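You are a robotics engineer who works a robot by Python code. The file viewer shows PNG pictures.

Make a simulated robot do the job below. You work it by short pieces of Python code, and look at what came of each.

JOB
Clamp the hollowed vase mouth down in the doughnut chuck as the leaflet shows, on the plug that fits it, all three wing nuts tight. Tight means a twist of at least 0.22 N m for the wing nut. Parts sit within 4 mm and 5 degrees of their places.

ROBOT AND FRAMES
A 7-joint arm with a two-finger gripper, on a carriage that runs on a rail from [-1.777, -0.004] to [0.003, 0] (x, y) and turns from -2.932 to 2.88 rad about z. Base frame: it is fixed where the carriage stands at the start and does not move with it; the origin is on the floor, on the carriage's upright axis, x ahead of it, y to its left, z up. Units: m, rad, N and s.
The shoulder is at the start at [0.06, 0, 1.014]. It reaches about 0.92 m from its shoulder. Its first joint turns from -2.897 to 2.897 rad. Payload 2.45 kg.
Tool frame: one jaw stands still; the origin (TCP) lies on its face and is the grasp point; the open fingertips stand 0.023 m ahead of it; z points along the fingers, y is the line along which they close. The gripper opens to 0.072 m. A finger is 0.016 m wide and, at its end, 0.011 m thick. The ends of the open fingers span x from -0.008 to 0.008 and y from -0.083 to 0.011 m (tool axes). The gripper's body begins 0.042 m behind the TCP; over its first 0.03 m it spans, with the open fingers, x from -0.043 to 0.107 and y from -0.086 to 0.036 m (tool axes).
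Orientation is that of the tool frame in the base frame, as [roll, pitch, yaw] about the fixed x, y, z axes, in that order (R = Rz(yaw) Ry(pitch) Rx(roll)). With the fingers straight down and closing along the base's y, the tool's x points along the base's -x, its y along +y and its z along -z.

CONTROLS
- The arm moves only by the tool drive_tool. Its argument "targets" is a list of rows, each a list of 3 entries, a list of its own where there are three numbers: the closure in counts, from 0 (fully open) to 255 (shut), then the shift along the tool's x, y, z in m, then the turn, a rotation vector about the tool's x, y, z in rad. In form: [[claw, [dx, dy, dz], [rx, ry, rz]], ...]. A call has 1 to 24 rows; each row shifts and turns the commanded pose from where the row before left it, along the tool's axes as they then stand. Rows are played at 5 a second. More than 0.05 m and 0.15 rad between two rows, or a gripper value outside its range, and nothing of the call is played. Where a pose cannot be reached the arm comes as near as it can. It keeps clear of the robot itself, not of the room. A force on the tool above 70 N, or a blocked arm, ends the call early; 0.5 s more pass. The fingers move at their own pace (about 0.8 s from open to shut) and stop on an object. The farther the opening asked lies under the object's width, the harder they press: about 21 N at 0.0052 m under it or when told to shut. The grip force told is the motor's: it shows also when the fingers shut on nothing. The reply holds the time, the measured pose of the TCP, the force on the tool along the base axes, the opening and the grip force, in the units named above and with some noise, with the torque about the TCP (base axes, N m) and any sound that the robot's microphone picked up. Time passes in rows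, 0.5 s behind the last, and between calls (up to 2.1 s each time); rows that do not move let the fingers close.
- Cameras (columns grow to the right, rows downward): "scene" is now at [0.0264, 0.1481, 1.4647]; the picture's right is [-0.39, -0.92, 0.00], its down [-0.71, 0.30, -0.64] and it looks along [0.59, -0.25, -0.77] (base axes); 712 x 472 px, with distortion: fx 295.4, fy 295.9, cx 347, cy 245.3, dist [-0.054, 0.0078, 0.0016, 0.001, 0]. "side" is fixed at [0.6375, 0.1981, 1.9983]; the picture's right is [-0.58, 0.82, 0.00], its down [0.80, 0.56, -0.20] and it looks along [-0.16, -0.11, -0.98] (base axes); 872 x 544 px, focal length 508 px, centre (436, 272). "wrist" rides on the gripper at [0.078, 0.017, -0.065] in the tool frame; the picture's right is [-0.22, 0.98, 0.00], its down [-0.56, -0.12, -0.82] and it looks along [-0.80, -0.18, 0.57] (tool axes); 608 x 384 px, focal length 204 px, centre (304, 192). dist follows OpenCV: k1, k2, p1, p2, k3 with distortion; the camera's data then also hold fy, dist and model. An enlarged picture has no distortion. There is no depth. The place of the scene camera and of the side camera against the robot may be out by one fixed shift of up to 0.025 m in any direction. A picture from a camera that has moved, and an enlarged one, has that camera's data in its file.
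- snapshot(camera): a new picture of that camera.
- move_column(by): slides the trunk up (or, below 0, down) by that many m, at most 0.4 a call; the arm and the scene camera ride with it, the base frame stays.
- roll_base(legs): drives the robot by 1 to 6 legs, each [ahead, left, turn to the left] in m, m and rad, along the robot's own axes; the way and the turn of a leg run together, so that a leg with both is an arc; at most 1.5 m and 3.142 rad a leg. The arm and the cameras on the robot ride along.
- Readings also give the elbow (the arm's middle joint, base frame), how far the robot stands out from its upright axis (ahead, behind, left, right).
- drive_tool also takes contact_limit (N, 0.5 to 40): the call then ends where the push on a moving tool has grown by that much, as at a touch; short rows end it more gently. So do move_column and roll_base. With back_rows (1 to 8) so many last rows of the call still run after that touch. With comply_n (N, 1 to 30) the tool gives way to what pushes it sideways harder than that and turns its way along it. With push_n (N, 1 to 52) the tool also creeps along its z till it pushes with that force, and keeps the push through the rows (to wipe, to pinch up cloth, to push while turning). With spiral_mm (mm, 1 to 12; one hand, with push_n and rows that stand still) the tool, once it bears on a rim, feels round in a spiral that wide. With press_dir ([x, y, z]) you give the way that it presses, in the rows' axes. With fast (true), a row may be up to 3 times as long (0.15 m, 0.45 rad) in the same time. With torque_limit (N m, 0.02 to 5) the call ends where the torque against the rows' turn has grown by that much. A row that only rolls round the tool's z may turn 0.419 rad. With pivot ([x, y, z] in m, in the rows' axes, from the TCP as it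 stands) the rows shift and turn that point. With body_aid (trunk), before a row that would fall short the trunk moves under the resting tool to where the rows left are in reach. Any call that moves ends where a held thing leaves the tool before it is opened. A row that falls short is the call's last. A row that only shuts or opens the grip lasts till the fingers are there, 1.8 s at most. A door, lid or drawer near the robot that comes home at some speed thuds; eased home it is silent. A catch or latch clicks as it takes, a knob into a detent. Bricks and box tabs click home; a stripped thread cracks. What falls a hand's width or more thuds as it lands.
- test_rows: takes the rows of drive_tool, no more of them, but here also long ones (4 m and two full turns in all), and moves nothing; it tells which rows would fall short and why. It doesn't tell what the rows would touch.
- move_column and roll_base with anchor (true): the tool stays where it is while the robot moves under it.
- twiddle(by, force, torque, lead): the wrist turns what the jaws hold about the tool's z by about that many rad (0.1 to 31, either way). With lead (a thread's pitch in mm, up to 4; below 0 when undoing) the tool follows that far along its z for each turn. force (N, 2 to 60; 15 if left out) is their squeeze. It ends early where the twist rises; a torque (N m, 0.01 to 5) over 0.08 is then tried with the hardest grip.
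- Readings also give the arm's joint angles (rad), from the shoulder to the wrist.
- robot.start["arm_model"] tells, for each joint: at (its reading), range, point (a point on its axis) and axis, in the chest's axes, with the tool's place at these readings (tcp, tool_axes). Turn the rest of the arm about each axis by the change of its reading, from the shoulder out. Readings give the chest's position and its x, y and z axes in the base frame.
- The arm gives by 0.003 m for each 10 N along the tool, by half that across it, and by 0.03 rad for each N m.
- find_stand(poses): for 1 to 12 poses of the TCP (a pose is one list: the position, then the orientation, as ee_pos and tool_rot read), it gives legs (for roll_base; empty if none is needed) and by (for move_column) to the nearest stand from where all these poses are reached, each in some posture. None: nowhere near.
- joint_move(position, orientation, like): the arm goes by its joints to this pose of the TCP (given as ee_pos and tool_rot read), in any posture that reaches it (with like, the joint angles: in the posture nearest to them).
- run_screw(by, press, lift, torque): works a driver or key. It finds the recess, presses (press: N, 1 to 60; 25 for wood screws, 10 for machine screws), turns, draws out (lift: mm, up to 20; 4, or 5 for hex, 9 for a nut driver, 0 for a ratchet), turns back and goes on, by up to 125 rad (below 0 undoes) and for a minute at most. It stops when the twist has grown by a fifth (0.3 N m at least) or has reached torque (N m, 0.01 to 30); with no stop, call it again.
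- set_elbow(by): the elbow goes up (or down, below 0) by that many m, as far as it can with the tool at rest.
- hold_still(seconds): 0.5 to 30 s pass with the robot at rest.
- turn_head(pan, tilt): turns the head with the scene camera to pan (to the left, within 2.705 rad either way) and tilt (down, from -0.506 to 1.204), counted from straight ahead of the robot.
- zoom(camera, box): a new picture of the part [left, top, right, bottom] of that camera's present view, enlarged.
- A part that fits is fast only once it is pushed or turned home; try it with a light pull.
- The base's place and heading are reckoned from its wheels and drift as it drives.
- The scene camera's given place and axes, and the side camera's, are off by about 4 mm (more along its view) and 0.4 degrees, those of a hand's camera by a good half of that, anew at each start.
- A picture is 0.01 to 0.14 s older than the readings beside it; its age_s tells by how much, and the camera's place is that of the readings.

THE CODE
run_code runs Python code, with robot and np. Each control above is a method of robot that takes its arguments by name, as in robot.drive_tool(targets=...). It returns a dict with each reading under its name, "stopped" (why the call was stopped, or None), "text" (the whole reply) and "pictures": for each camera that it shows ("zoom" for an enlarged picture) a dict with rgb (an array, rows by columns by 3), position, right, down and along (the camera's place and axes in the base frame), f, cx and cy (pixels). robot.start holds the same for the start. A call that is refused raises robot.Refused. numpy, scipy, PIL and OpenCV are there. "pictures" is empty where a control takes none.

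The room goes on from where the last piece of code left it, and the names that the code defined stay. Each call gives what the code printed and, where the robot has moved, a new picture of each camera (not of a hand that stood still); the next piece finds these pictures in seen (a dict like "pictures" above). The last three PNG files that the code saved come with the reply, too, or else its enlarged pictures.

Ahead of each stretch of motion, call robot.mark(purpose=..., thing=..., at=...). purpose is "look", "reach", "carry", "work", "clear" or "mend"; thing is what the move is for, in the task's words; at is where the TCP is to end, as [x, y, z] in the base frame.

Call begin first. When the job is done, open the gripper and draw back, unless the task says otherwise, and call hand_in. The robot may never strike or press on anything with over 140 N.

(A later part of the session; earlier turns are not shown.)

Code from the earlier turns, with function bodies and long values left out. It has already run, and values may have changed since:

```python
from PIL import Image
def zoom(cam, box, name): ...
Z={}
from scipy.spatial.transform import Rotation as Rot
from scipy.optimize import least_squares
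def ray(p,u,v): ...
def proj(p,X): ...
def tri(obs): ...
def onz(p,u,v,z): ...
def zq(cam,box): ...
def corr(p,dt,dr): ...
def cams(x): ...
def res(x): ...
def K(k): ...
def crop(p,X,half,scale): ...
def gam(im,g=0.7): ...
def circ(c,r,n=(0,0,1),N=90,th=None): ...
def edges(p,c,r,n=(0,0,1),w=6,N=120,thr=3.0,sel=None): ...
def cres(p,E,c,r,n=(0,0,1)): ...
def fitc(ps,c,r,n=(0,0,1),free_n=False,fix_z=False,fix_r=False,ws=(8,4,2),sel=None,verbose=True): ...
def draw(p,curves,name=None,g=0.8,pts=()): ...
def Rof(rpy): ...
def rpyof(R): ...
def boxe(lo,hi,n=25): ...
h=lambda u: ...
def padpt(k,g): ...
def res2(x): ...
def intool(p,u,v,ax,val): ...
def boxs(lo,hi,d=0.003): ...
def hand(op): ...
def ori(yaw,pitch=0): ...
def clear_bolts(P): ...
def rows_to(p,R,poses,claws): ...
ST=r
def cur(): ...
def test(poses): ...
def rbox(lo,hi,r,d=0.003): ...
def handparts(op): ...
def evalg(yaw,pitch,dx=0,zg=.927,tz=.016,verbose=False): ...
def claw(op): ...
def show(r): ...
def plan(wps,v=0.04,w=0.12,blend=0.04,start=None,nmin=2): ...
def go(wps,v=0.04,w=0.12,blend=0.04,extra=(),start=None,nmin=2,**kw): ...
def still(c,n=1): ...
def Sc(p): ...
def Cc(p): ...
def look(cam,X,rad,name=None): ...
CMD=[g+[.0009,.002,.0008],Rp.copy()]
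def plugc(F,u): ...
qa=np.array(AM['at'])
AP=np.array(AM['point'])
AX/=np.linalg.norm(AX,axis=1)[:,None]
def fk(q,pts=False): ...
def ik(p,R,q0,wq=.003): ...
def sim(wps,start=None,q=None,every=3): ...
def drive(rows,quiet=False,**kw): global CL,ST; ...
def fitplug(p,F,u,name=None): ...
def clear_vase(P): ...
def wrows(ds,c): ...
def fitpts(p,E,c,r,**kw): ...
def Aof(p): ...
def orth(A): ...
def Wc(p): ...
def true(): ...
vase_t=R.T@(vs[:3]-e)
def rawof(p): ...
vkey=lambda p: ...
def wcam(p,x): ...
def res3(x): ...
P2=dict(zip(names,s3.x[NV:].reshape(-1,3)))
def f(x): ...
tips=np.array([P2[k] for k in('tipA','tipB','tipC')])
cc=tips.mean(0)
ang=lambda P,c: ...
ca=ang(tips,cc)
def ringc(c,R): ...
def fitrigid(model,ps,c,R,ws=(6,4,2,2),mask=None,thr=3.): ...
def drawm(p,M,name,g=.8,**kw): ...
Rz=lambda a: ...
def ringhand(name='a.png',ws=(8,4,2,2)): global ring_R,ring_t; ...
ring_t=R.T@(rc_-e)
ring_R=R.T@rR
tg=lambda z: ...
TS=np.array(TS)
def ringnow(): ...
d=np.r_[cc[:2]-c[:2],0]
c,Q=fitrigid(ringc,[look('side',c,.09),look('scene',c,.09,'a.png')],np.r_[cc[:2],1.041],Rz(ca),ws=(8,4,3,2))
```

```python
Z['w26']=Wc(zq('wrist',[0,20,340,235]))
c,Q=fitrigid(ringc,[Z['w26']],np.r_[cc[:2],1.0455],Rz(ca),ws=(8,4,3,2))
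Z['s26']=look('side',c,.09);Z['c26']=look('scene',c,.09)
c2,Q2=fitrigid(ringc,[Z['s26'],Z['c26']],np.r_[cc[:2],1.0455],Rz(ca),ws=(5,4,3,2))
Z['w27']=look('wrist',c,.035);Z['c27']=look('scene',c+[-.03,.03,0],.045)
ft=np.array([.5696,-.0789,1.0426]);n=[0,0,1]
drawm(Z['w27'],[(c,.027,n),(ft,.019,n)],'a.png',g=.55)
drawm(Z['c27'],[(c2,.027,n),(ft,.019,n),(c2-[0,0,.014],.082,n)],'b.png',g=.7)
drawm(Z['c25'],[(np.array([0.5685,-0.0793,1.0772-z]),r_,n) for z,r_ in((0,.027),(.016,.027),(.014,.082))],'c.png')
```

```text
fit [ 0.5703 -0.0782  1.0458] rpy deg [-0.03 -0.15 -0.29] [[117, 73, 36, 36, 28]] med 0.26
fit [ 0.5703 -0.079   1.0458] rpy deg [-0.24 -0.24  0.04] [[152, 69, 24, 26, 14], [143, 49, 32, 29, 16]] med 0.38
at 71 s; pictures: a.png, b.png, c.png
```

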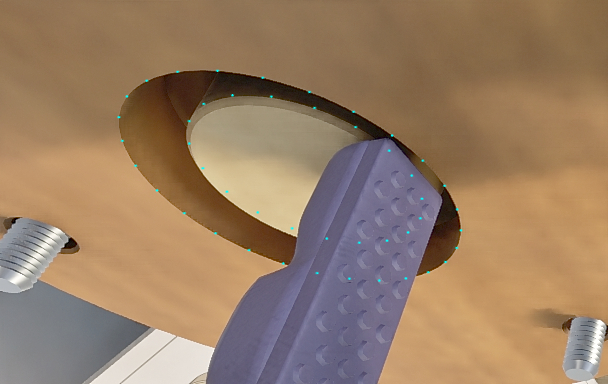

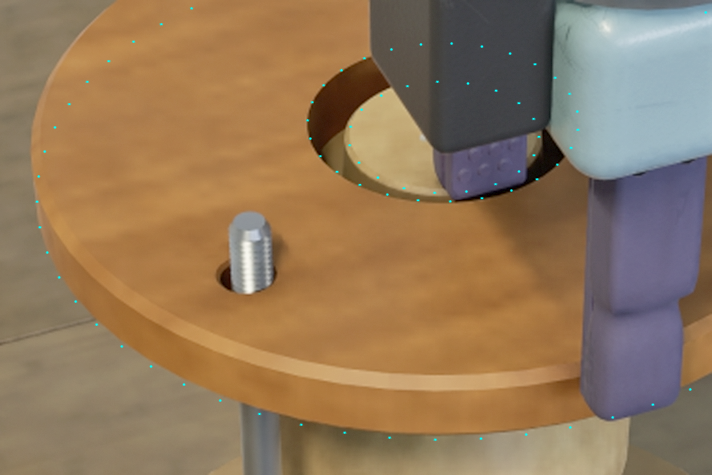

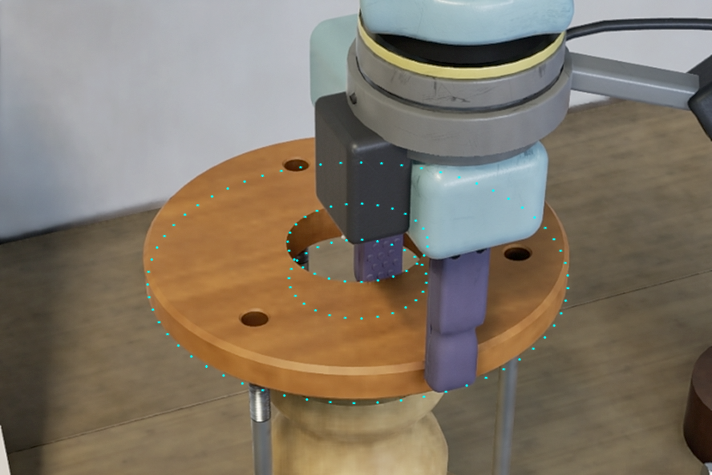

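```python
ps=[look('side',[.651,-.36,.872],.06),look('scene',[.651,-.36,.872],.06)]
pd=fitc(ps,[.651,-.36,.872],.05,ws=(14,8,4,2))
drawm(ps[1],[(pd[:3],pd[3],[0,0,1])],'a.png',g=.6)
X,er=tri([(Z['sn2'],432,820-544),(Z['cn2'],359,712-475)]);print('n2 hole',X,er);N2=X
Wa,er=tri([(Z['sn2'],485,712-544),(Z['cn2'],394,714-475)]);Wb,er2=tri([(Z['sn2'],340,875-544),(Z['cn2'],337,640-475)]);print(Wa,Wb,er,er2)
def wingdir(p,a,b,z=.861):
    A,B=onz(p,*a,z),onz(p,*b,z);d=A-B;print((A+B)/2,np.linalg.norm(d),np.degrees(np.arctan2(d[1],d[0])));return np.degrees(np.arctan2(d[1],d[0]))
a2=wingdir(Z['sn2'],(325,890-544),(493,708-544))
a3=wingdir(Z['sn3'],(389,1482-1088),(463,1230-1088))
a1=wingdir(K('s2'),(615,106),(590,66))
a1b=wingdir(Z['cn1'],(276,208),(448,204))
N1,er=tri([(K('s2'),605,90),(Z['cn1'],355,245)]);print(N1)
d1=np.array([np.cos(np.radians(a1b)),np.sin(np.radians(a1b)),0]);nn=np.cross(d1,[0,0,1]);nn*=np.sign(nn@(Z['cn1']['position']-N1))
for uv in[(321,252),(303,222),(272,221),(261,243),(281,279),(304,281),(393,246),(420,216),(451,214),(457,238),(422,275),(398,279)]:
    o,d=ray(Z['cn1'],*uv);X=o+d*((N1+nn*.002-o)@nn)/(d@nn);print(uv,round((X-N1)@d1*1000,1),round((X[2]-N1[2])*1000,1))
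fitc([Z['sn2'],Z['cn2']],N2,.0072,ws=(4,3,2));fitc([Z['sn2'],Z['cn2']],N2,.0042,ws=(4,3,2));fitc([Z['sn2'],Z['cn2']],N2-[0,0,.013],.0095,ws=(4,3,2))
N3=fitc([Z['sn3']],P2['n3'],.0042,fix_z=True,ws=(5,3,2))[:3]
```

```text
circle [ 0.6492 -0.3572  0.875   0.0479 -0.      0.    ] n [27, 28] med 0.37
n2 hole [ 0.6026 -0.3001  0.852 ] [9.090335323974086e-06, 9.090335324017117e-06]
[ 0.5861 -0.2975  0.8652] [ 0.6168 -0.3013  0.8617] [0.0005239359615760563, 0.0005239359615761709] [0.00021787223200144955, 0.0002178722320011915]
[ 0.6022 -0.3008  0.861 ] 0.03515842004458355 -4.53893886991217
[ 0.6895 -0.0482  0.861 ] 0.036007980940040506 20.869523737894152
[ 0.4548 -0.194   0.861 ] 0.033849020675249405 67.53294033081495
[ 0.4554 -0.1948  0.861 ] 0.0340486531847811 68.72680609670196
[ 0.4546 -0.1945  0.8505]
(321, 252) 7.2 0.4
(303, 222) 11.9 9.4
(272, 221) 18.1 9.9
(261, 243) 19.5 3.5
(281, 279) 14.2 -7.5
(304, 281) 9.4 -8.2
(393, 246) -7.0 1.7
(420, 216) -11.0 10.3
(451, 214) -17.1 10.7
(457, 238) -19.4 3.6
(422, 275) -14.1 -7.3
(398, 279) -9.5 -8.3
circle [ 0.6027 -0.3001  0.8518  0.0072  0.      0.    ] n [98, 81] med 0.26
circle [ 0.6027 -0.3001  0.8518  0.0043  0.      0.    ] n [120, 120] med 0.2
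circle [ 0.6027 -0.3001  0.8398  0.0095 -0.     -0.    ] n [53, 62] med 0.34
circle [ 0.6897 -0.0483  0.8523  0.0043 -0.      0.    ] n [120] med 0.15
at 71 s; pictures: a.png
```

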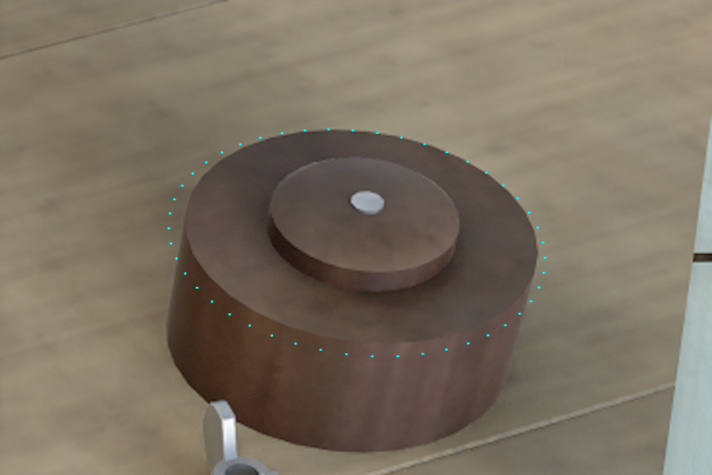

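```python
pd=fitc(ps,[.651,-.36,.875],.045,ws=(6,4,2))
p=Z['w18'];c18=p['tcp']+p['R']@vase_t
for dz in(0,.002,.004,.006): print(dz,proj(p,circ(c18+[0,0,dz],.02,N=200))[:,1].min())
def frames(q):
    R=np.eye(3);t=np.array(ST['chest position'],float);out=[]
    for i in range(7):
        Ri=Rot.from_rotvec(AX[i]*(q[i]-qa[i])).as_matrix();t=R@(AP[i]-Ri@AP[i])+t;R=R@Ri;out.append((R.copy(),t.copy()))
    return out
W0=AP[5]
def armc(q,N=40):
    Fr=frames(q);T=lambda i,P:P@Fr[i][0].T+Fr[i][1]
    return [T(4,circ(W0+AX[5]*s_,.042,AX[5],N)) for s_ in(0,.02,.04,.06)]+[T(4,circ(W0-AX[4]*s_,.035,AX[4],N)) for s_ in(.05,.1,.2)]
q=np.array(ST['joint angles']);Wp=fk(q,True)[2][5]
Z['s28']=look('side',Wp,.12);Z['c28']=look('scene',Wp,.13);q28=q.copy()
draw(Z['s28'],armc(q),'a.png',pts=[Wp]);draw(Z['c28'],armc(q),'b.png',pts=[Wp])
draw(K('sh'),armc(np.array(robot.start['joint angles'])),'c.png',pts=[W0+[0,0,1.014]])
```

```text
circle [ 0.6511 -0.3597  0.8749  0.0449 -0.      0.    ] n [112, 107] med 0.3
0 115.65315404001356
0.002 121.00546963010379
0.004 126.48324488840379
0.006 132.09094333882825
at 71 s; pictures: a.png, b.png, c.png
```

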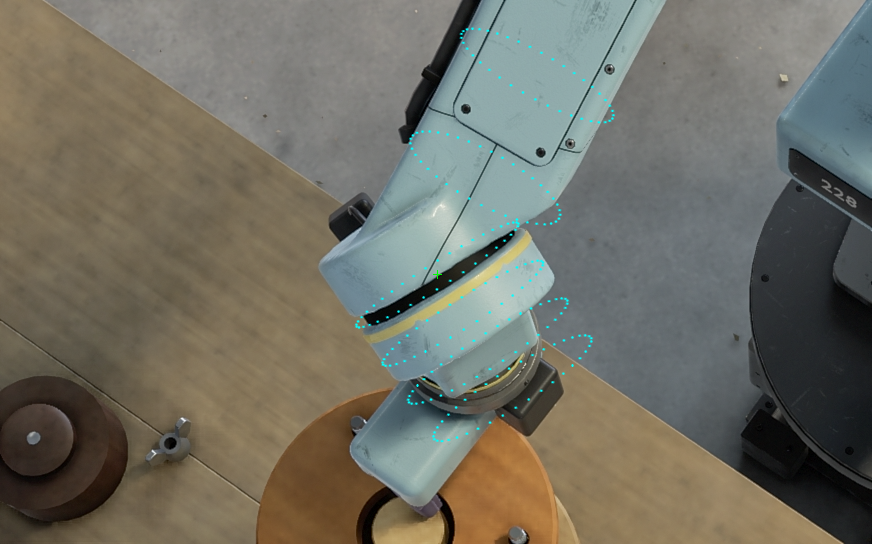

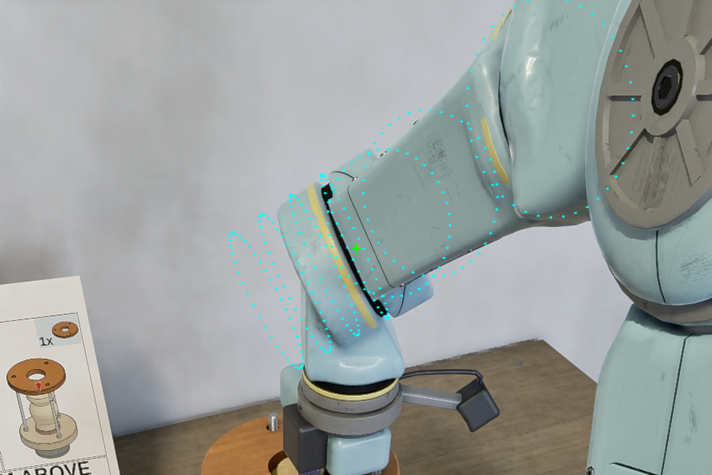

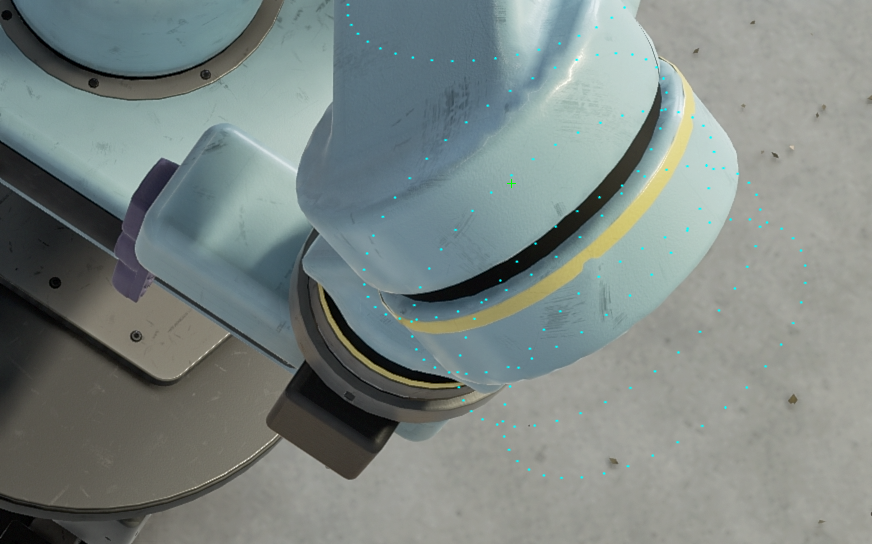

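```python
def armpts(q):
    Fr=frames(q);T=lambda i,P:P@Fr[i][0].T+Fr[i][1]
    hs=np.vstack([circ(W0+AX[5]*s_,r_,AX[5],40) for s_ in np.linspace(-.03,.029,8) for r_ in(.044,.03,.015)])
    fa=np.vstack([circ(W0-AX[4]*s_,.04,AX[4],40) for s_ in np.arange(.03,.33,.008)])
    lk=np.vstack([circ(W0+AX[6]*s_,.042,AX[6],40) for s_ in np.arange(.02,.07,.008)])
    return dict(house=T(4,hs),fore=T(4,fa),link=T(5,lk))
def cyl(P,c,r_,z0,z1): return np.hypot(np.maximum(np.linalg.norm(P[:,:2]-np.array(c)[:2],axis=1)-r_,0),np.maximum(np.maximum(P[:,2]-z1,z0-P[:,2]),0)).min()
def clear_chuck(P,nuts=(0,1,2)):
    return min([cyl(P,cc,.083,1.03,1.046),cyl(P,cc,.082,.886,.909),cyl(P,cc,.048,.839,1.03)]+[cyl(P,t,.004,.9,1.058) for t in tips]+[cyl(P,t,.008,.9,.916) for t in tips]+[cyl(P,tips[i],.02,1.046,1.069) for i in nuts])
La,Lb,Lc=P2['Lbr'],P2['Lbl']-P2['Lbr'],P2['Ltr']-P2['Lbr']
def clear_leaf(P):
    a=np.clip((P-La)@Lb/(Lb@Lb),0,1);b=np.clip((P-La)@Lc/(Lc@Lc),0,1);return np.linalg.norm(P-La-np.outer(a,Lb)-np.outer(b,Lc),axis=1).min()
HN={k:v for k,v in handparts(.05).items() if k!='link'}
def room(p,R,q0,nuts=(0,1,2),verbose=True):
    q,er=ik(p,R,q0);parts=dict(armpts(q));parts.update({k:v@R.T+p for k,v in HN.items()})
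    ch={k:clear_chuck(P,nuts) for k,P in parts.items()};A=np.vstack(list(parts.values()))
    if verbose: print(np.round(q,2),round(er,4),{k:int(v*1000) for k,v in ch.items() if v<.04},'leaf',int(clear_leaf(A)*1000),'ped',int(cyl(A,[.651,-.36],.045,.839,.884)*1000),'camz',parts['cam'][:,2].min().round(3))
    return q,min(min(ch.values()),clear_leaf(A))
NT=np.array([0,-.0195,.0175])   # hub's top in the tool frame
NUT={1:(np.array([.4545,-.1943,.8515]),68.2),2:(np.array([.6027,-.3001,.8518]),-4.8),3:(np.array([.6897,-.0483,.852]),20.9)}
q0=np.array(ST['joint angles'])
for i,ys in((1,(-21.8,158.2)),(2,(-94.8,85.2)),(3,(-69.1,))):
    for y in ys:
        R=ori(y);qq=q0.copy();qq[6]+=np.radians(90-y);print(i,y,end=' ');room(NUT[i][0]-R@NT,R,qq)
R=ori(158.2);g1=NUT[1][0]-R@NT
print(test([(CMD[0]+[0,0,.04],CMD[1]),(np.r_[g1[:2],1.1],R),(g1,R),(np.r_[g1[:2],1.1],R),(tips[0]+[0,0,.02]-R@NT,R)]))
for roll in(0,6,10):
  for pitch in(0,-10,-20,-30):
    R=ori(-69.1,pitch)@Rot.from_euler('x',roll,degrees=True).as_matrix();print(roll,pitch,end=' ');room(NUT[3][0]+[0,0,.0035]-R@[0,-.0195,.017],R,np.array([-.2,.9,-.4,1.2,0,1.3,1.]),nuts=(0,1))
```

```text
1 -21.8 [ 0.62  0.62  0.27  2.08 -0.48  0.55  0.15] 0.0 {'house': 13, 'link': 19, 'body': 23, 'block': 35} leaf 296 ped 176 camz 0.921
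1 158.2 [ 0.77  0.64  0.35  2.07 -0.59  0.58 -3.  ] 0.0 {'body': 21, 'f2': 35} leaf 294 ped 104 camz 0.921
2 -94.8 [ 0.63  0.98  0.27  1.25 -0.58  1.11  1.04] 0.0001 {} leaf 254 ped 4 camz 0.921
2 85.2 [ 0.68  0.9   0.28  1.43 -0.56  0.99 -2.06] 0.0 {} leaf 326 ped 1 camz 0.921
3 -69.1 [ 0.19  1.01  0.26  1.18 -0.58  1.16  0.99] 0.0001 {'house': 10, 'fore': 0, 'link': 18, 'body': 0, 'f2': 0} leaf 32 ped 228 camz 0.922
every row is in reach
0 0 [-0.06  1.   -0.24  1.18 -0.08  1.16  0.68] 0.0 {'house': 7, 'fore': 3, 'link': 18, 'body': 1, 'f2': 0} leaf 33 ped 229 camz 0.924
0 -10 [-0.15  0.98 -0.32  1.26 -0.14  1.01  0.83] 0.0 {'house': 8, 'fore': 8, 'link': 18, 'body': 1, 'f2': 0} leaf 29 ped 239 camz 0.904
0 -20 [-0.26  0.98 -0.42  1.32 -0.21  0.89  1.  ] 0.0 {'house': 16, 'fore': 18, 'link': 26, 'body': 0, 'f2': 0} leaf 25 ped 242 camz 0.883
0 -30 [-0.39  1.02 -0.55  1.37 -0.28  0.79  1.16] 0.0 {'house': 30, 'fore': 35, 'link': 39, 'body': 0, 'f2': 0} leaf 17 ped 242 camz 0.861
6 0 [-0.07  1.06 -0.27  1.06 -0.17  1.35  0.65] 0.0 {'house': 27, 'fore': 10, 'link': 36, 'body': 9, 'f2': 0} leaf 24 ped 232 camz 0.918
6 -10 [-0.16  1.04 -0.34  1.15 -0.22  1.2   0.8 ] 0.0 {'house': 28, 'fore': 17, 'link': 37, 'body': 6, 'f2': 0} leaf 20 ped 243 camz 0.899
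6 -20 [-0.26  1.04 -0.44  1.21 -0.28  1.08  0.96] 0.0 {'house': 35, 'fore': 29, 'body': 0, 'f2': 0} leaf 16 ped 244 camz 0.879
6 -30 [-0.37  1.06 -0.54  1.27 -0.35  0.99  1.12] 0.0 {'body': 0, 'f2': 0} leaf 8 ped 244 camz 0.858
10 0 [-0.08  1.1  -0.29  0.98 -0.23  1.48  0.63] 0.0001 {'fore': 12, 'body': 13, 'f2': 1} leaf 19 ped 234 camz 0.914
10 -10 [-0.16  1.08 -0.36  1.07 -0.27  1.33  0.77] 0.0 {'fore': 21, 'body': 9, 'f2': 1} leaf 15 ped 244 camz 0.895
10 -20 [-0.26  1.08 -0.44  1.14 -0.33  1.21  0.93] 0.0 {'fore': 33, 'body': 4, 'f2': 1} leaf 10 ped 245 camz 0.875
10 -30 [-0.35  1.1  -0.54  1.19 -0.39  1.12  1.08] 0.0 {'body': 2, 'f2': 1} leaf 2 ped 245 camz 0.854
at 71 s; pictures: scene, wrist, side
```

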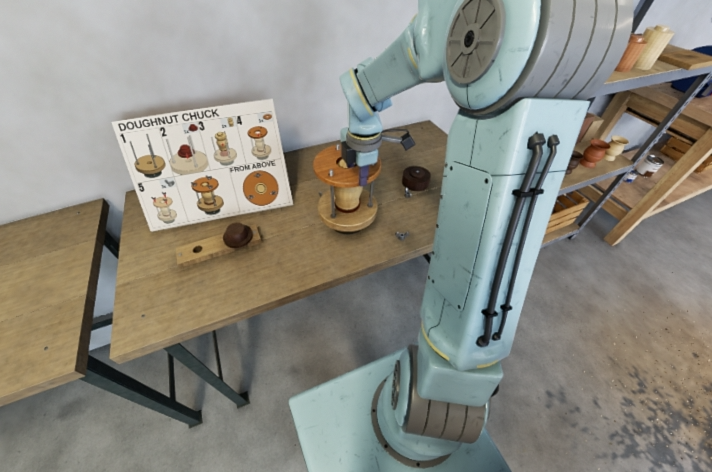

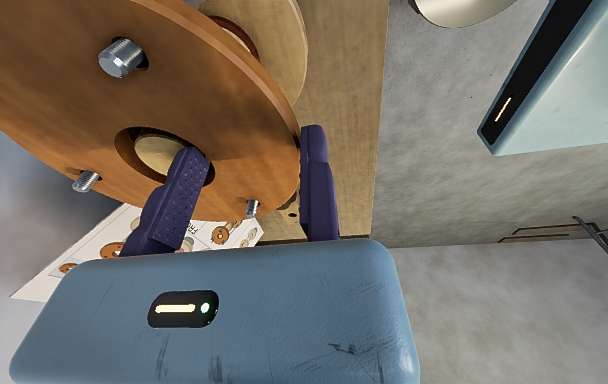

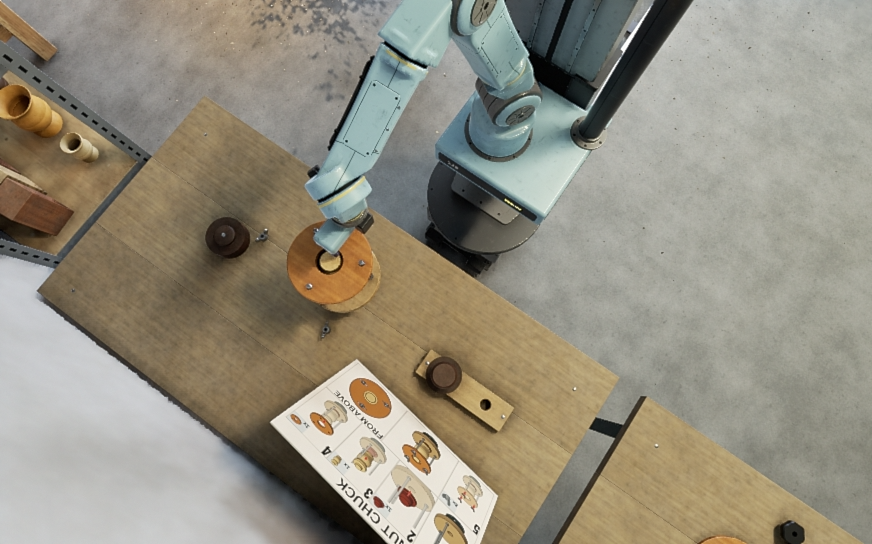

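```python
Rn=ori(158.2);gn=NUT[1][0]-Rn@NT;e,R=CMD;co=claw(.049)
wps=[(e+[-.002,0,.045],R,claw(.061)),(np.r_[gn[:2]+[-.012,-.012],1.10],ori(135),co),(gn+[-.006,-.006,.10],ori(155),co),(gn+Rn@[0,.004,-.028],Rn,co)]
def check(wps,nuts=(),start=None,q=None,**kw):
    _,out,_=plan(wps,start=CMD if start is None else start,**kw);q=np.array(ST['joint angles']) if q is None else q;cl=[]
    for a,b in out: q,c_=room(a,b,q,nuts,False);cl.append(int(c_*1000))
    print(len(out),cl,np.round(q,2));return cl
cl=check(wps,v=.032,blend=.02)
if min(cl[2:])>=15:
    robot.mark(purpose='reach',thing='first wing nut',at=gn.tolist())
    r=go(wps,v=.032,blend=.02,start=CMD)
    def nutc(c,R): n=R[:,2];return [(c,.0072,n),(c,.0043,n),(c-n*.012,.0095,n)]
    WO=np.array([(7.1,.5),(11.5,10),(17.6,10),(19.5,3.5),(14.1,-7.5),(9,-8.3)])/1000
    def wings(c,R):
        P=np.vstack([np.linspace(a,b,7) for a,b in zip(WO[:-1],WO[1:])])
        return [np.c_[sx*P[:,0],np.full(len(P),sy*.0018),P[:,1]]@R.T+c for sx in(1,-1) for sy in(1,-1)]
    def drawnut(p,c,R,name,**kw): return draw(p,[circ(a,b,n,N=24) for a,b,n in nutc(c,R)]+wings(c,R),name,g=.6,**kw)
    Z['w30']=look('wrist',NUT[1][0],.025);drawnut(Z['w30'],NUT[1][0],Rz(NUT[1][1]),'a.png')
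```

```text
16 [10, 33, 40, 31, 28, 32, 37, 47, 55, 50, 44, 29, 27, 32, 40, 39] [ 0.86  0.6   0.47  2.06 -0.65  0.68 -3.  ]
{'t': 74.9, 'ee_pos': [0.4451, -0.2143, 0.8974], 'tool_rot': [3.138, 0.006, -0.379], 'wrist_force': [-0.3, 0.7, 0.8], 'wrist_torque': [-0.01, -0.04, -0.01], 'opening': 0.0487, 'gripper_force': 0.1, 'joint angles': [1.087, 0.696, 0.791, 2.058, -0.991, 0.833, -2.773], 'chest position': [-0.0003, -0.0004, 1.0137], 'stopped': None}
  >> joints allow a turn about the tool's z of: [6.283, -0.349]
  ee-cmd mm [-0.7  1.8  0.4] rot [-0.001  0.007  0.001]
at 75 s; pictures: scene, wrist, side, a.png
```

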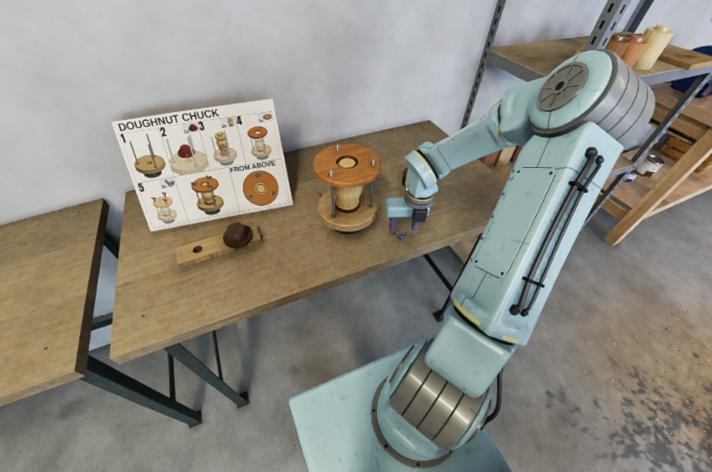

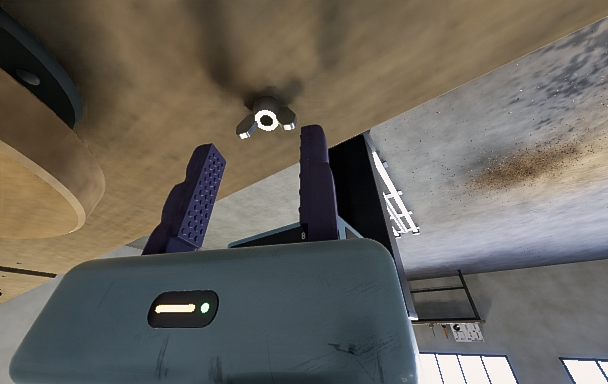

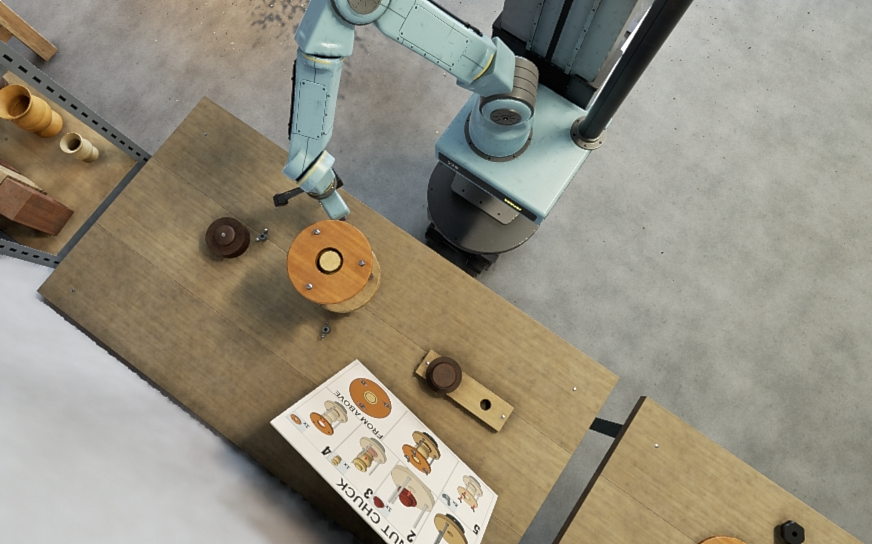

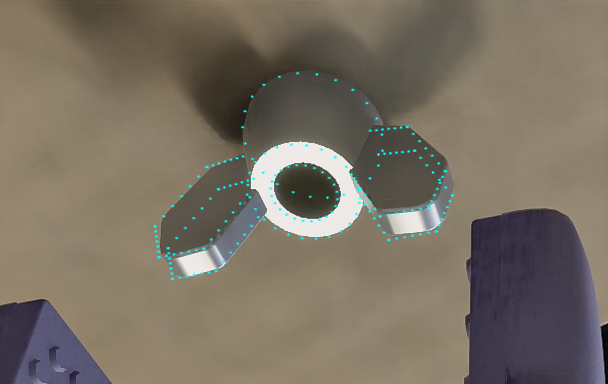

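```python
def fitnut(p,c,R,ws=(10,6,3,2),tilt=False):
    n0=R[:,2];x=np.r_[c,0,0];Rx=lambda y:R@Rot.from_rotvec([y[3],y[4],0]).as_matrix()
    for w_ in ws:
        M=nutc(x[:3],Rx(x));Es=[edges(p,*m,w_,N=72,thr=2.) for m in M]
        if len(Es[2]):
            a,b=proj(p,M[2][0])[0],proj(p,M[0][0])[0];d=(a-b)/np.linalg.norm(a-b);D=Es[2]-a;Es[2]=Es[2][D@d>0.1*np.linalg.norm(D,axis=1)]
        def f(y): return np.concatenate([cres(p,E,*m) for E,m in zip(Es,nutc(y[:3],Rx(y)))])
        if tilt: s=least_squares(f,x,loss='cauchy',f_scale=max(.6,w_/4),x_scale=[.001]*3+[.02]*2);x=s.x
        else: s=least_squares(lambda y:f(np.r_[y,0,0]),x[:3],loss='cauchy',f_scale=max(.6,w_/4),x_scale=.001);x=np.r_[s.x,0,0]
    Q=Rx(x);print('nut',x[:3],'n',Q[:,2],'| tool',p['R'].T@(x[:3]-p['tcp']),p['R'].T@Q[:,2],[len(E) for E in Es],np.median(abs(s.fun)).round(2))
    return x[:3],Q
c,Q=fitnut(Z['w30'],NUT[1][0],Rz(NUT[1][1]))
c=onz(Z['w30'],*proj(Z['w30'],c)[0],.8513);print(c)
gn=c-Rn@NT
r=go([(gn+Rn@[0,.002,0],Rn,claw(.046))],v=.01,start=true())
p=look('wrist',c,.025);c1,Q=fitnut(p,c,Q);drawnut(p,c1,Q,'a.png')
t=p['R'].T@(c1-p['tcp']);gap=-t[1]-.0195;print(gap)
if -.0005<gap<.004 and abs(t[0])<.003:
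    r=drive([[int(claw(.043)),[0,-gap+.0002,0],[0,0,0]]]+still(claw(.039))+still(255,2))
    p=look('wrist',c,.025);c1,Q=fitnut(p,c,Q,tilt=True);drawnut(p,c1,Q,'b.png');look('scene',c,.03,'c.png')
```

```text
nut [ 0.4545 -0.1948  0.8514] n [0. 0. 1.] | tool [-0.0001 -0.0233  0.0454] [-0.0039  0.0029 -1.    ] [64, 72, 29] 0.26
[ 0.4544 -0.1948  0.8513]
{'t': 76.3, 'ee_pos': [0.4462, -0.2124, 0.8696], 'tool_rot': [-3.137, -0.005, -0.384], 'wrist_force': [0.3, -0.2, -0.2], 'wrist_torque': [0.0, 0.01, 0.01], 'opening': 0.0463, 'gripper_force': 0.1, 'joint angles': [1.051, 0.742, 0.735, 2.077, -1.037, 0.745, -2.683], 'chest position': [-0.0002, -0.0005, 1.0137], 'stopped': None}
  >> joints allow a turn about the tool's z of: [6.283, -0.349]
  ee-cmd mm [-0.   2.   0.6] rot [ 0.001 -0.002 -0.001]
nut [ 0.4534 -0.1951  0.8519] n [0. 0. 1.] | tool [-0.0001 -0.0216  0.0166] [ 0.0051 -0.0067 -1.    ] [62, 72, 31] 0.24
0.0021463083186817923
{'t': 77.3, 'ee_pos': [0.4472, -0.2114, 0.8693], 'tool_rot': [-3.137, -0.005, -0.384], 'wrist_force': [0.5, -0.3, 0.6], 'mean force': [0.28, -0.15, -0.08], 'wrist_torque': [-0.03, -0.01, -0.03], 'opening': 0.0374, 'gripper_force': 21.0, 'joint angles': [1.049, 0.742, 0.735, 2.077, -1.037, 0.745, -2.679], 'chest position': [-0.0002, -0.0005, 1.0137], 'stopped': None}
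  >> joints allow a turn about the tool's z of: [6.283, -0.349]
  ee-cmd mm [0.3 1.2 0.3] rot [ 0.001 -0.002 -0.001]
nut [ 0.4542 -0.1941  0.8512] n [ 0.0043 -0.0016  1.    ] | tool [-0.0002 -0.0189  0.0171] [ 0.0121 -0.0059 -0.9999] [63, 72, 31] 0.25
at 77 s; pictures: scene, wrist, side, a.png, b.png, c.png
```

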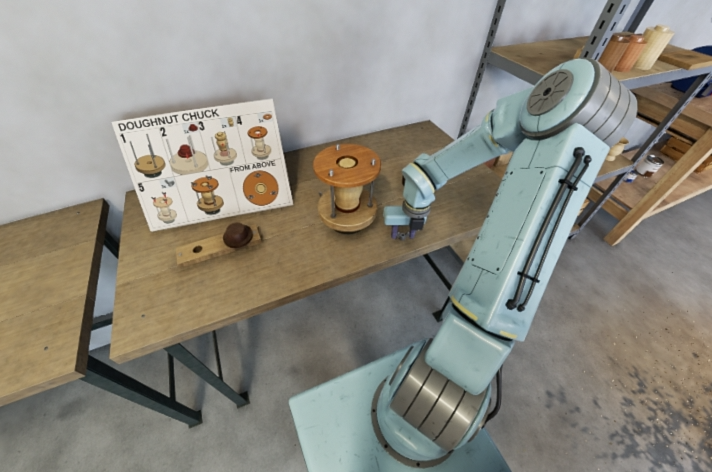

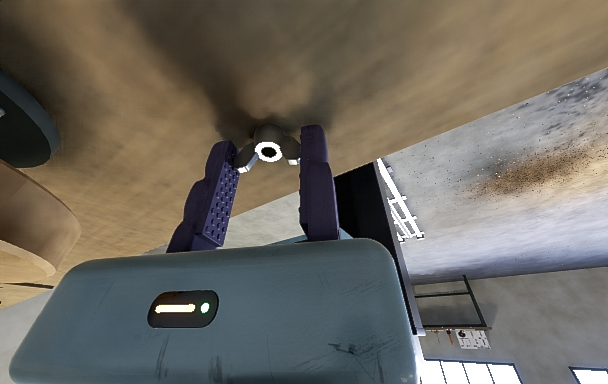

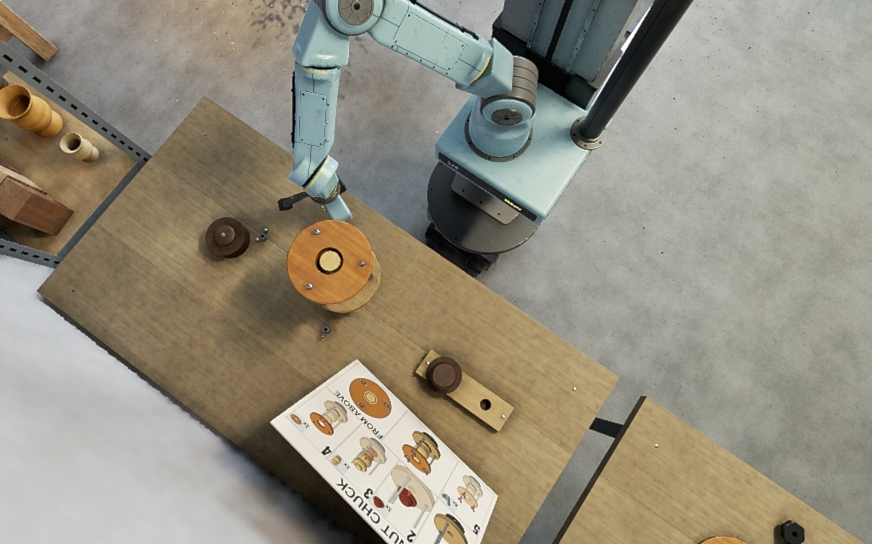

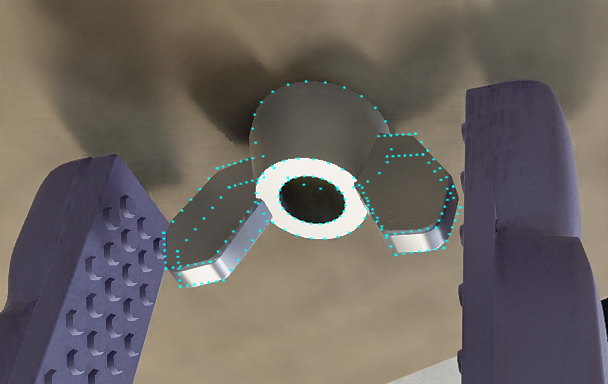

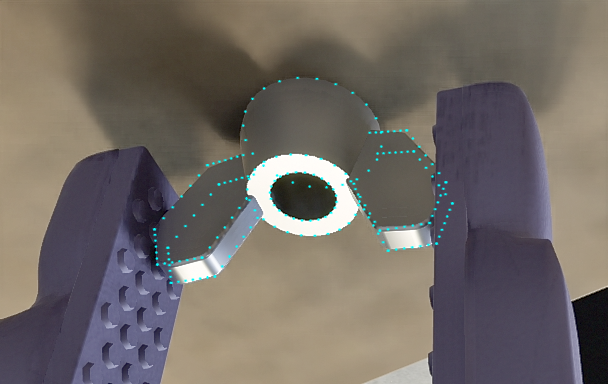

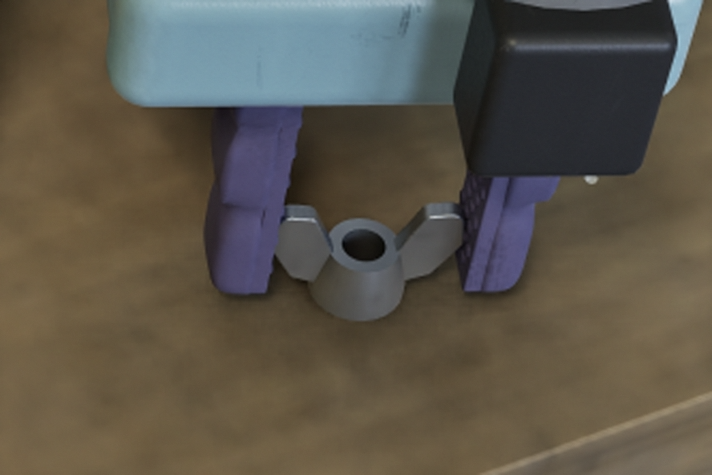

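```python
nut_t=np.array([-.0002,-.0189,.0171]);nut_R=p['R'].T@Q
Rb=ori(140);base_t=nut_t+[0,0,.012]
tb=tips[0]+[0,0,.006]-Rb@base_t;e,R=CMD
wps=[(e+[0,0,.03],R,255),(np.r_[e[:2]+[-.005,-.005],1.115],Rb,255),(tb+[0,0,.022],Rb,255),(tb,Rb,255)]
cl=check(wps,v=.026,blend=.02)
if min(cl)>=10:
    robot.mark(purpose='carry',thing='first wing nut',at=(tb-[0,0,.008]).tolist())
    r=go(wps,v=.026,blend=.02,start=CMD)
    e,R=true();p=look('wrist',e+R@(nut_t+[0,0,.008]),.028);c1,Q=fitnut(p,e+R@nut_t,R@nut_R,tilt=True)
    draw(p,[circ(a,b,n,N=24) for a,b,n in nutc(c1,Q)]+[circ(tips[0],.003,N=16),circ(tips[0]-[0,0,.002],.004,N=20)],'a.png',g=.7);Z['w31']=p
    Z['c31']=look('scene',tips[0]+[0,0,.008],.03);draw(Z['c31'],[circ(a,b,n,N=24) for a,b,n in nutc(c1,Q)]+[circ(tips[0],.003,N=16),circ(tips[0]-[0,0,.002],.004,N=20)],'b.png',g=.7)
    print(c1-Q[:,2]*.012-tips[0])
```

```text
16 [26, 36, 34, 21, 22, 23, 37, 39, 44, 55, 51, 37, 33, 35, 27, 19] [ 0.56  0.38  0.34  1.65 -0.51  1.34 -3.  ]
{'t': 81.0, 'ee_pos': [0.5272, -0.1482, 1.0935], 'tool_rot': [-3.138, 0.003, -0.701], 'wrist_force': [0.5, 0.6, -1.2], 'wrist_torque': [-0.01, -0.01, 0.01], 'opening': 0.0374, 'gripper_force': 21.1, 'joint angles': [0.96, 0.518, 0.958, 1.644, -0.859, 1.443, -2.761], 'chest position': [0.0001, 0.0008, 1.0122], 'stopped': None}
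  >> joints allow a turn about the tool's z of: [6.283, -0.349]
  ee-cmd mm [ 0.3 -0.1  0.8] rot [ 0.005 -0.    -0.003]
nut [ 0.5382 -0.1353  1.0741] n [ 0.0134 -0.0055  0.9999] | tool [-0.0002 -0.019   0.0172] [ 0.0119 -0.0055 -0.9999] [64, 72, 31] 0.22
[-0.0009 -0.0018  0.0045]
at 81 s; pictures: scene, wrist, side, a.png, b.png
```

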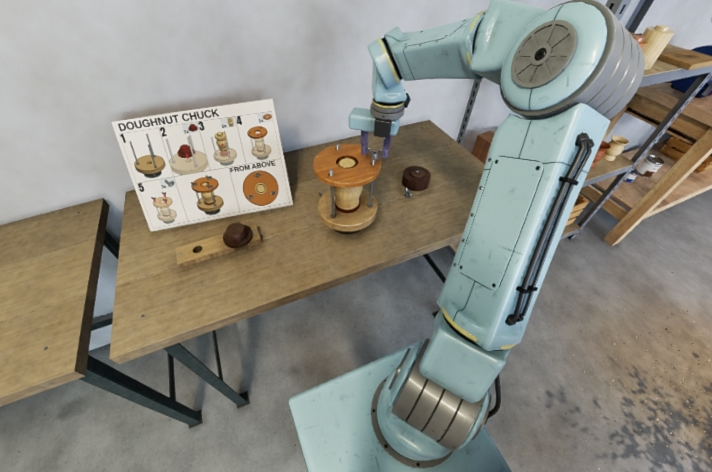

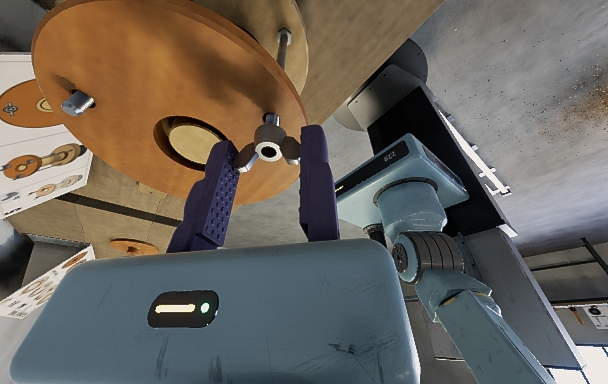

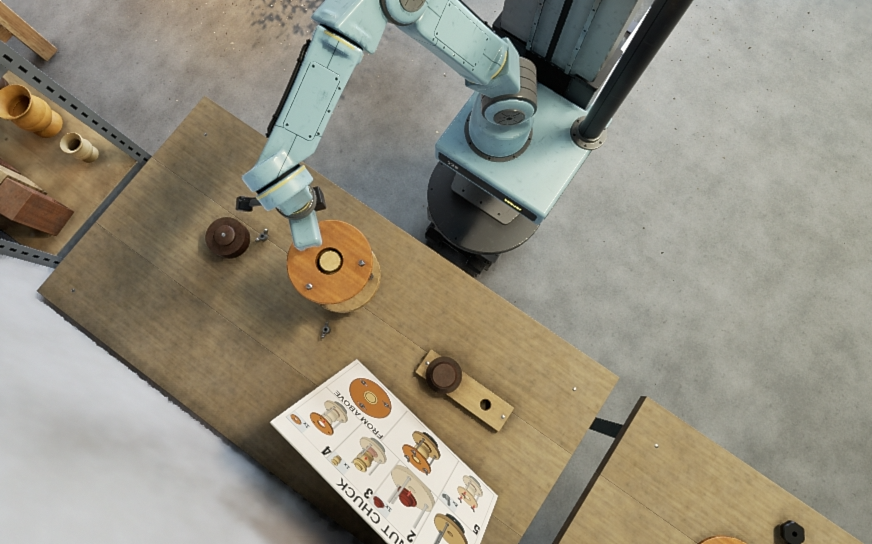

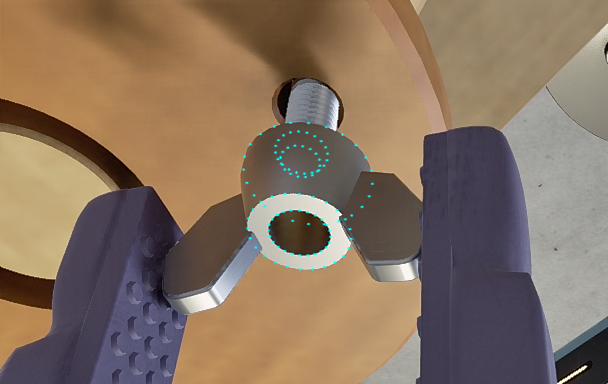

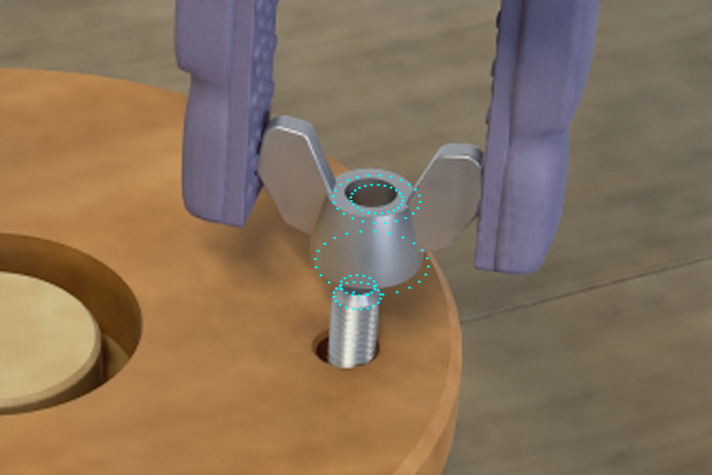

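```python
def ringc2(c,R): n=R[:,2];return [(c,.080,n),(c,.027,n)]
RF=np.array([.5703,-.0787,1.0458])
def ringloc(p,c0=None,ws=(6,4,2,1.5)):
    x=np.array(RF if c0 is None else c0)
    for w_ in ws:
        Es=[edges(p,x,r_,(0,0,1),w_,N=200,thr=2.) for r_ in(.08,.027)]
        s=least_squares(lambda y:np.concatenate([cres(p,E,y,r_) for E,r_ in zip(Es,(.08,.027))]),x,loss='cauchy',f_scale=.5,x_scale=.001);x=s.x
    return x,np.median(abs(s.fun))
c26,m=ringloc(Z['w26']);print(c26,m)
rel=[]
for t in tips:
    a=fitc([Z['w26']],np.r_[t[:2]+[0,.0005],c26[2]+.0118],.003,fix_z=True,fix_r=True,ws=(4,2,2));rel.append(a[:3]-c26)
print(np.array(rel),np.mean(rel,0));print(np.array(rel)-(tips-cc))
draw(Z['w26'],[circ(c26+x,.003,N=12) for x in rel],'a.png')
Z['w32']=Wc(zq('wrist',[10,0,350,215]));c32,m=ringloc(Z['w32']);print(c32,m)
pB=look('wrist',tips[1],.015);a=fitc([pB],np.r_[tips[1][:2],c32[2]+.0118],.003,fix_z=True,fix_r=True,ws=(12,6,3,2));print(a[:3]-c32-(tips[1]-cc))
draw(pB,[circ(a[:3],.003,N=12)],'b.png')
pS=look('side',RF,.09);cS=fitc([pS],RF,.08,fix_z=True,ws=(4,2))[:3];cS2=fitc([pS],RF,.027,fix_z=True,ws=(4,2))[:3]
for i in(1,2): a=fitc([look('side',tips[i],.03)],tips[i],.003,fix_z=True,ws=(6,3,2));print(a[:3]-cS2-(tips[i]-cc))
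draw(Z['w32'],[circ(c32,.08),circ(c32,.027,N=30)],'c.png')
```

```text
[ 0.5703 -0.0783  1.0459] 0.24722089035462227
circle [ 0.5391 -0.1329  1.0577  0.003  -0.     -0.    ] n [118] med 0.23
circle [ 0.5391 -0.0248  1.0577  0.003  -0.     -0.    ] n [105] med 0.25
circle [ 0.6332 -0.0784  1.0577  0.003  -0.     -0.    ] n [116] med 0.24
[[-0.0311 -0.0545  0.0118]
 [-0.0312  0.0535  0.0118]
 [ 0.0629 -0.0001  0.0118]] [ 0.0002 -0.0004  0.0118]
[[-0.0004 -0.0007  0.0118]
 [ 0.0001 -0.0001  0.0119]
 [ 0.0009 -0.0003  0.0117]]
[ 0.5698 -0.0794  1.0445] 0.2413636981983176
circle [ 0.5382 -0.0252  1.0563  0.003   0.     -0.    ] n [17] med 0.24
[-0.0003  0.0006  0.0119]
circle [ 0.5703 -0.0792  1.0458  0.08   -0.      0.    ] n [100] med 0.2
circle [ 0.5703 -0.0792  1.0458  0.0269 -0.      0.    ] n [120] med 0.16
circle [ 0.5385 -0.0264  1.0576  0.003  -0.     -0.    ] n [113] med 0.15
[-0.0006 -0.0008  0.0118]
circle [ 0.6317 -0.08    1.0577  0.003   0.      0.    ] n [117] med 0.19
[-0.0006 -0.001   0.0118]
at 81 s; pictures: a.png, b.png, c.png
```

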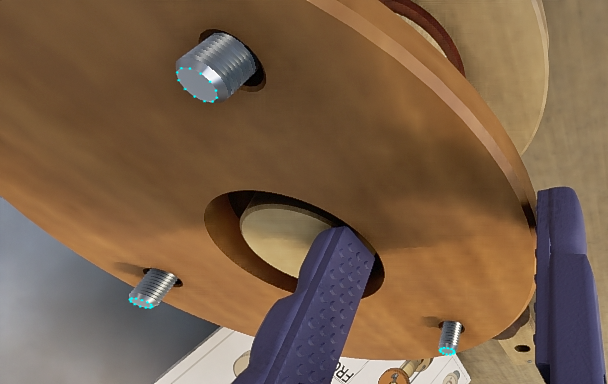

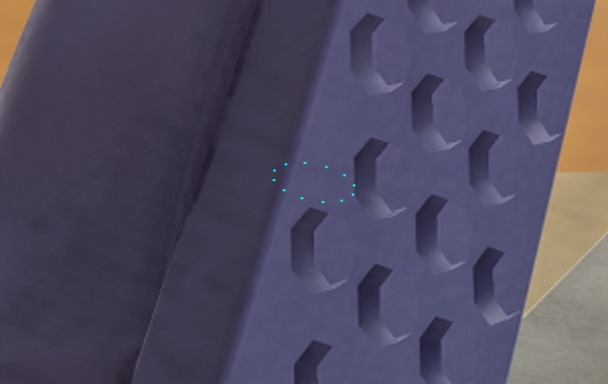

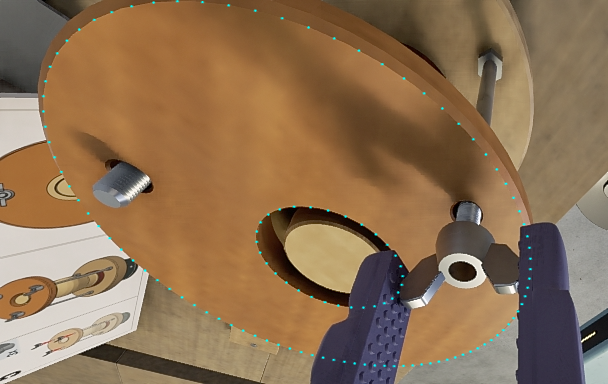

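```python
ROFF=np.array([.0006,.0008,0]);RF=np.r_[cc[:2],1.0458]+ROFF
def state(i,name='a.png',tilt=True,guess=None):
    """nut's base against bolt i's tip, from one wrist view"""
    global nut_t,nut_R
    pf=Wc(zq('wrist',[0,0,608,384]));rc,m=ringloc(pf,ws=(4,3,2,1.5));e,R=pf['tcp'],pf['R']
    tip=rc-RF+tips[i]
    c0=e+R@nut_t if guess is None else tip+[0,0,.012+guess]
    p=look('wrist',c0-[0,0,.004],.028);c1,Q=fitnut(p,c0,R@nut_R,tilt=tilt)
    nut_t=R.T@(c1-e)
    d=c1-Q[:,2]*.012-tip;print('ring shift',np.round((rc-RF)*1000,1),round(m,2),'nut base - tip mm',np.round(d*1000,2))
    if name: draw(p,[circ(a,b,n,N=24) for a,b,n in nutc(c1,Q)]+[circ(tip,.003,N=10)],name,g=.7)
    return d
r=drive(wrows([[.0004,.0008,-.002],[.0001,.0004,-.002]]+[[0,0,-.001]]*7,255)+still(255,1),contact_limit=3)
d=state(0);look('scene',tips[0]+[0,0,.008],.03,'b.png');
```

```text
{'t': 83.2, 'ee_pos': [0.5277, -0.1467, 1.0846], 'tool_rot': [-3.138, 0.005, -0.701], 'wrist_force': [0.9, -0.3, 0.0], 'wrist_torque': [0.02, 0.02, 0.0], 'opening': 0.0374, 'gripper_force': 21.2, 'joint angles': [0.956, 0.525, 0.955, 1.66, -0.857, 1.419, -2.742], 'chest position': [0.0002, 0.0006, 1.0122], 'stopped': "stopped in row 8: the force on the tool changed by as much as was asked; the commanded pose now lies on the row's line, as far along as the tool got"}
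  >> joints allow a turn about the tool's z of: [6.283, -0.349]
  >> stopped in row 8: the force on the tool changed by as much as was asked; the commanded pose now lies on the row's line, as far along as the tool got
  ee-cmd mm [0.3 0.2 2.9] rot [ 0.006  0.002 -0.003]
nut [ 0.5387 -0.1339  1.0667] n [ 0.0117 -0.005   0.9999] | tool [-0.0002 -0.019   0.0171] [ 0.0102 -0.0042 -0.9999] [64, 72, 31] 0.24
ring shift [ 0.3 -0.8 -1.1] 0.24 nut base - tip mm [-0.62  0.42 -1.83]
at 83 s; pictures: scene, wrist, side, a.png, b.png
```

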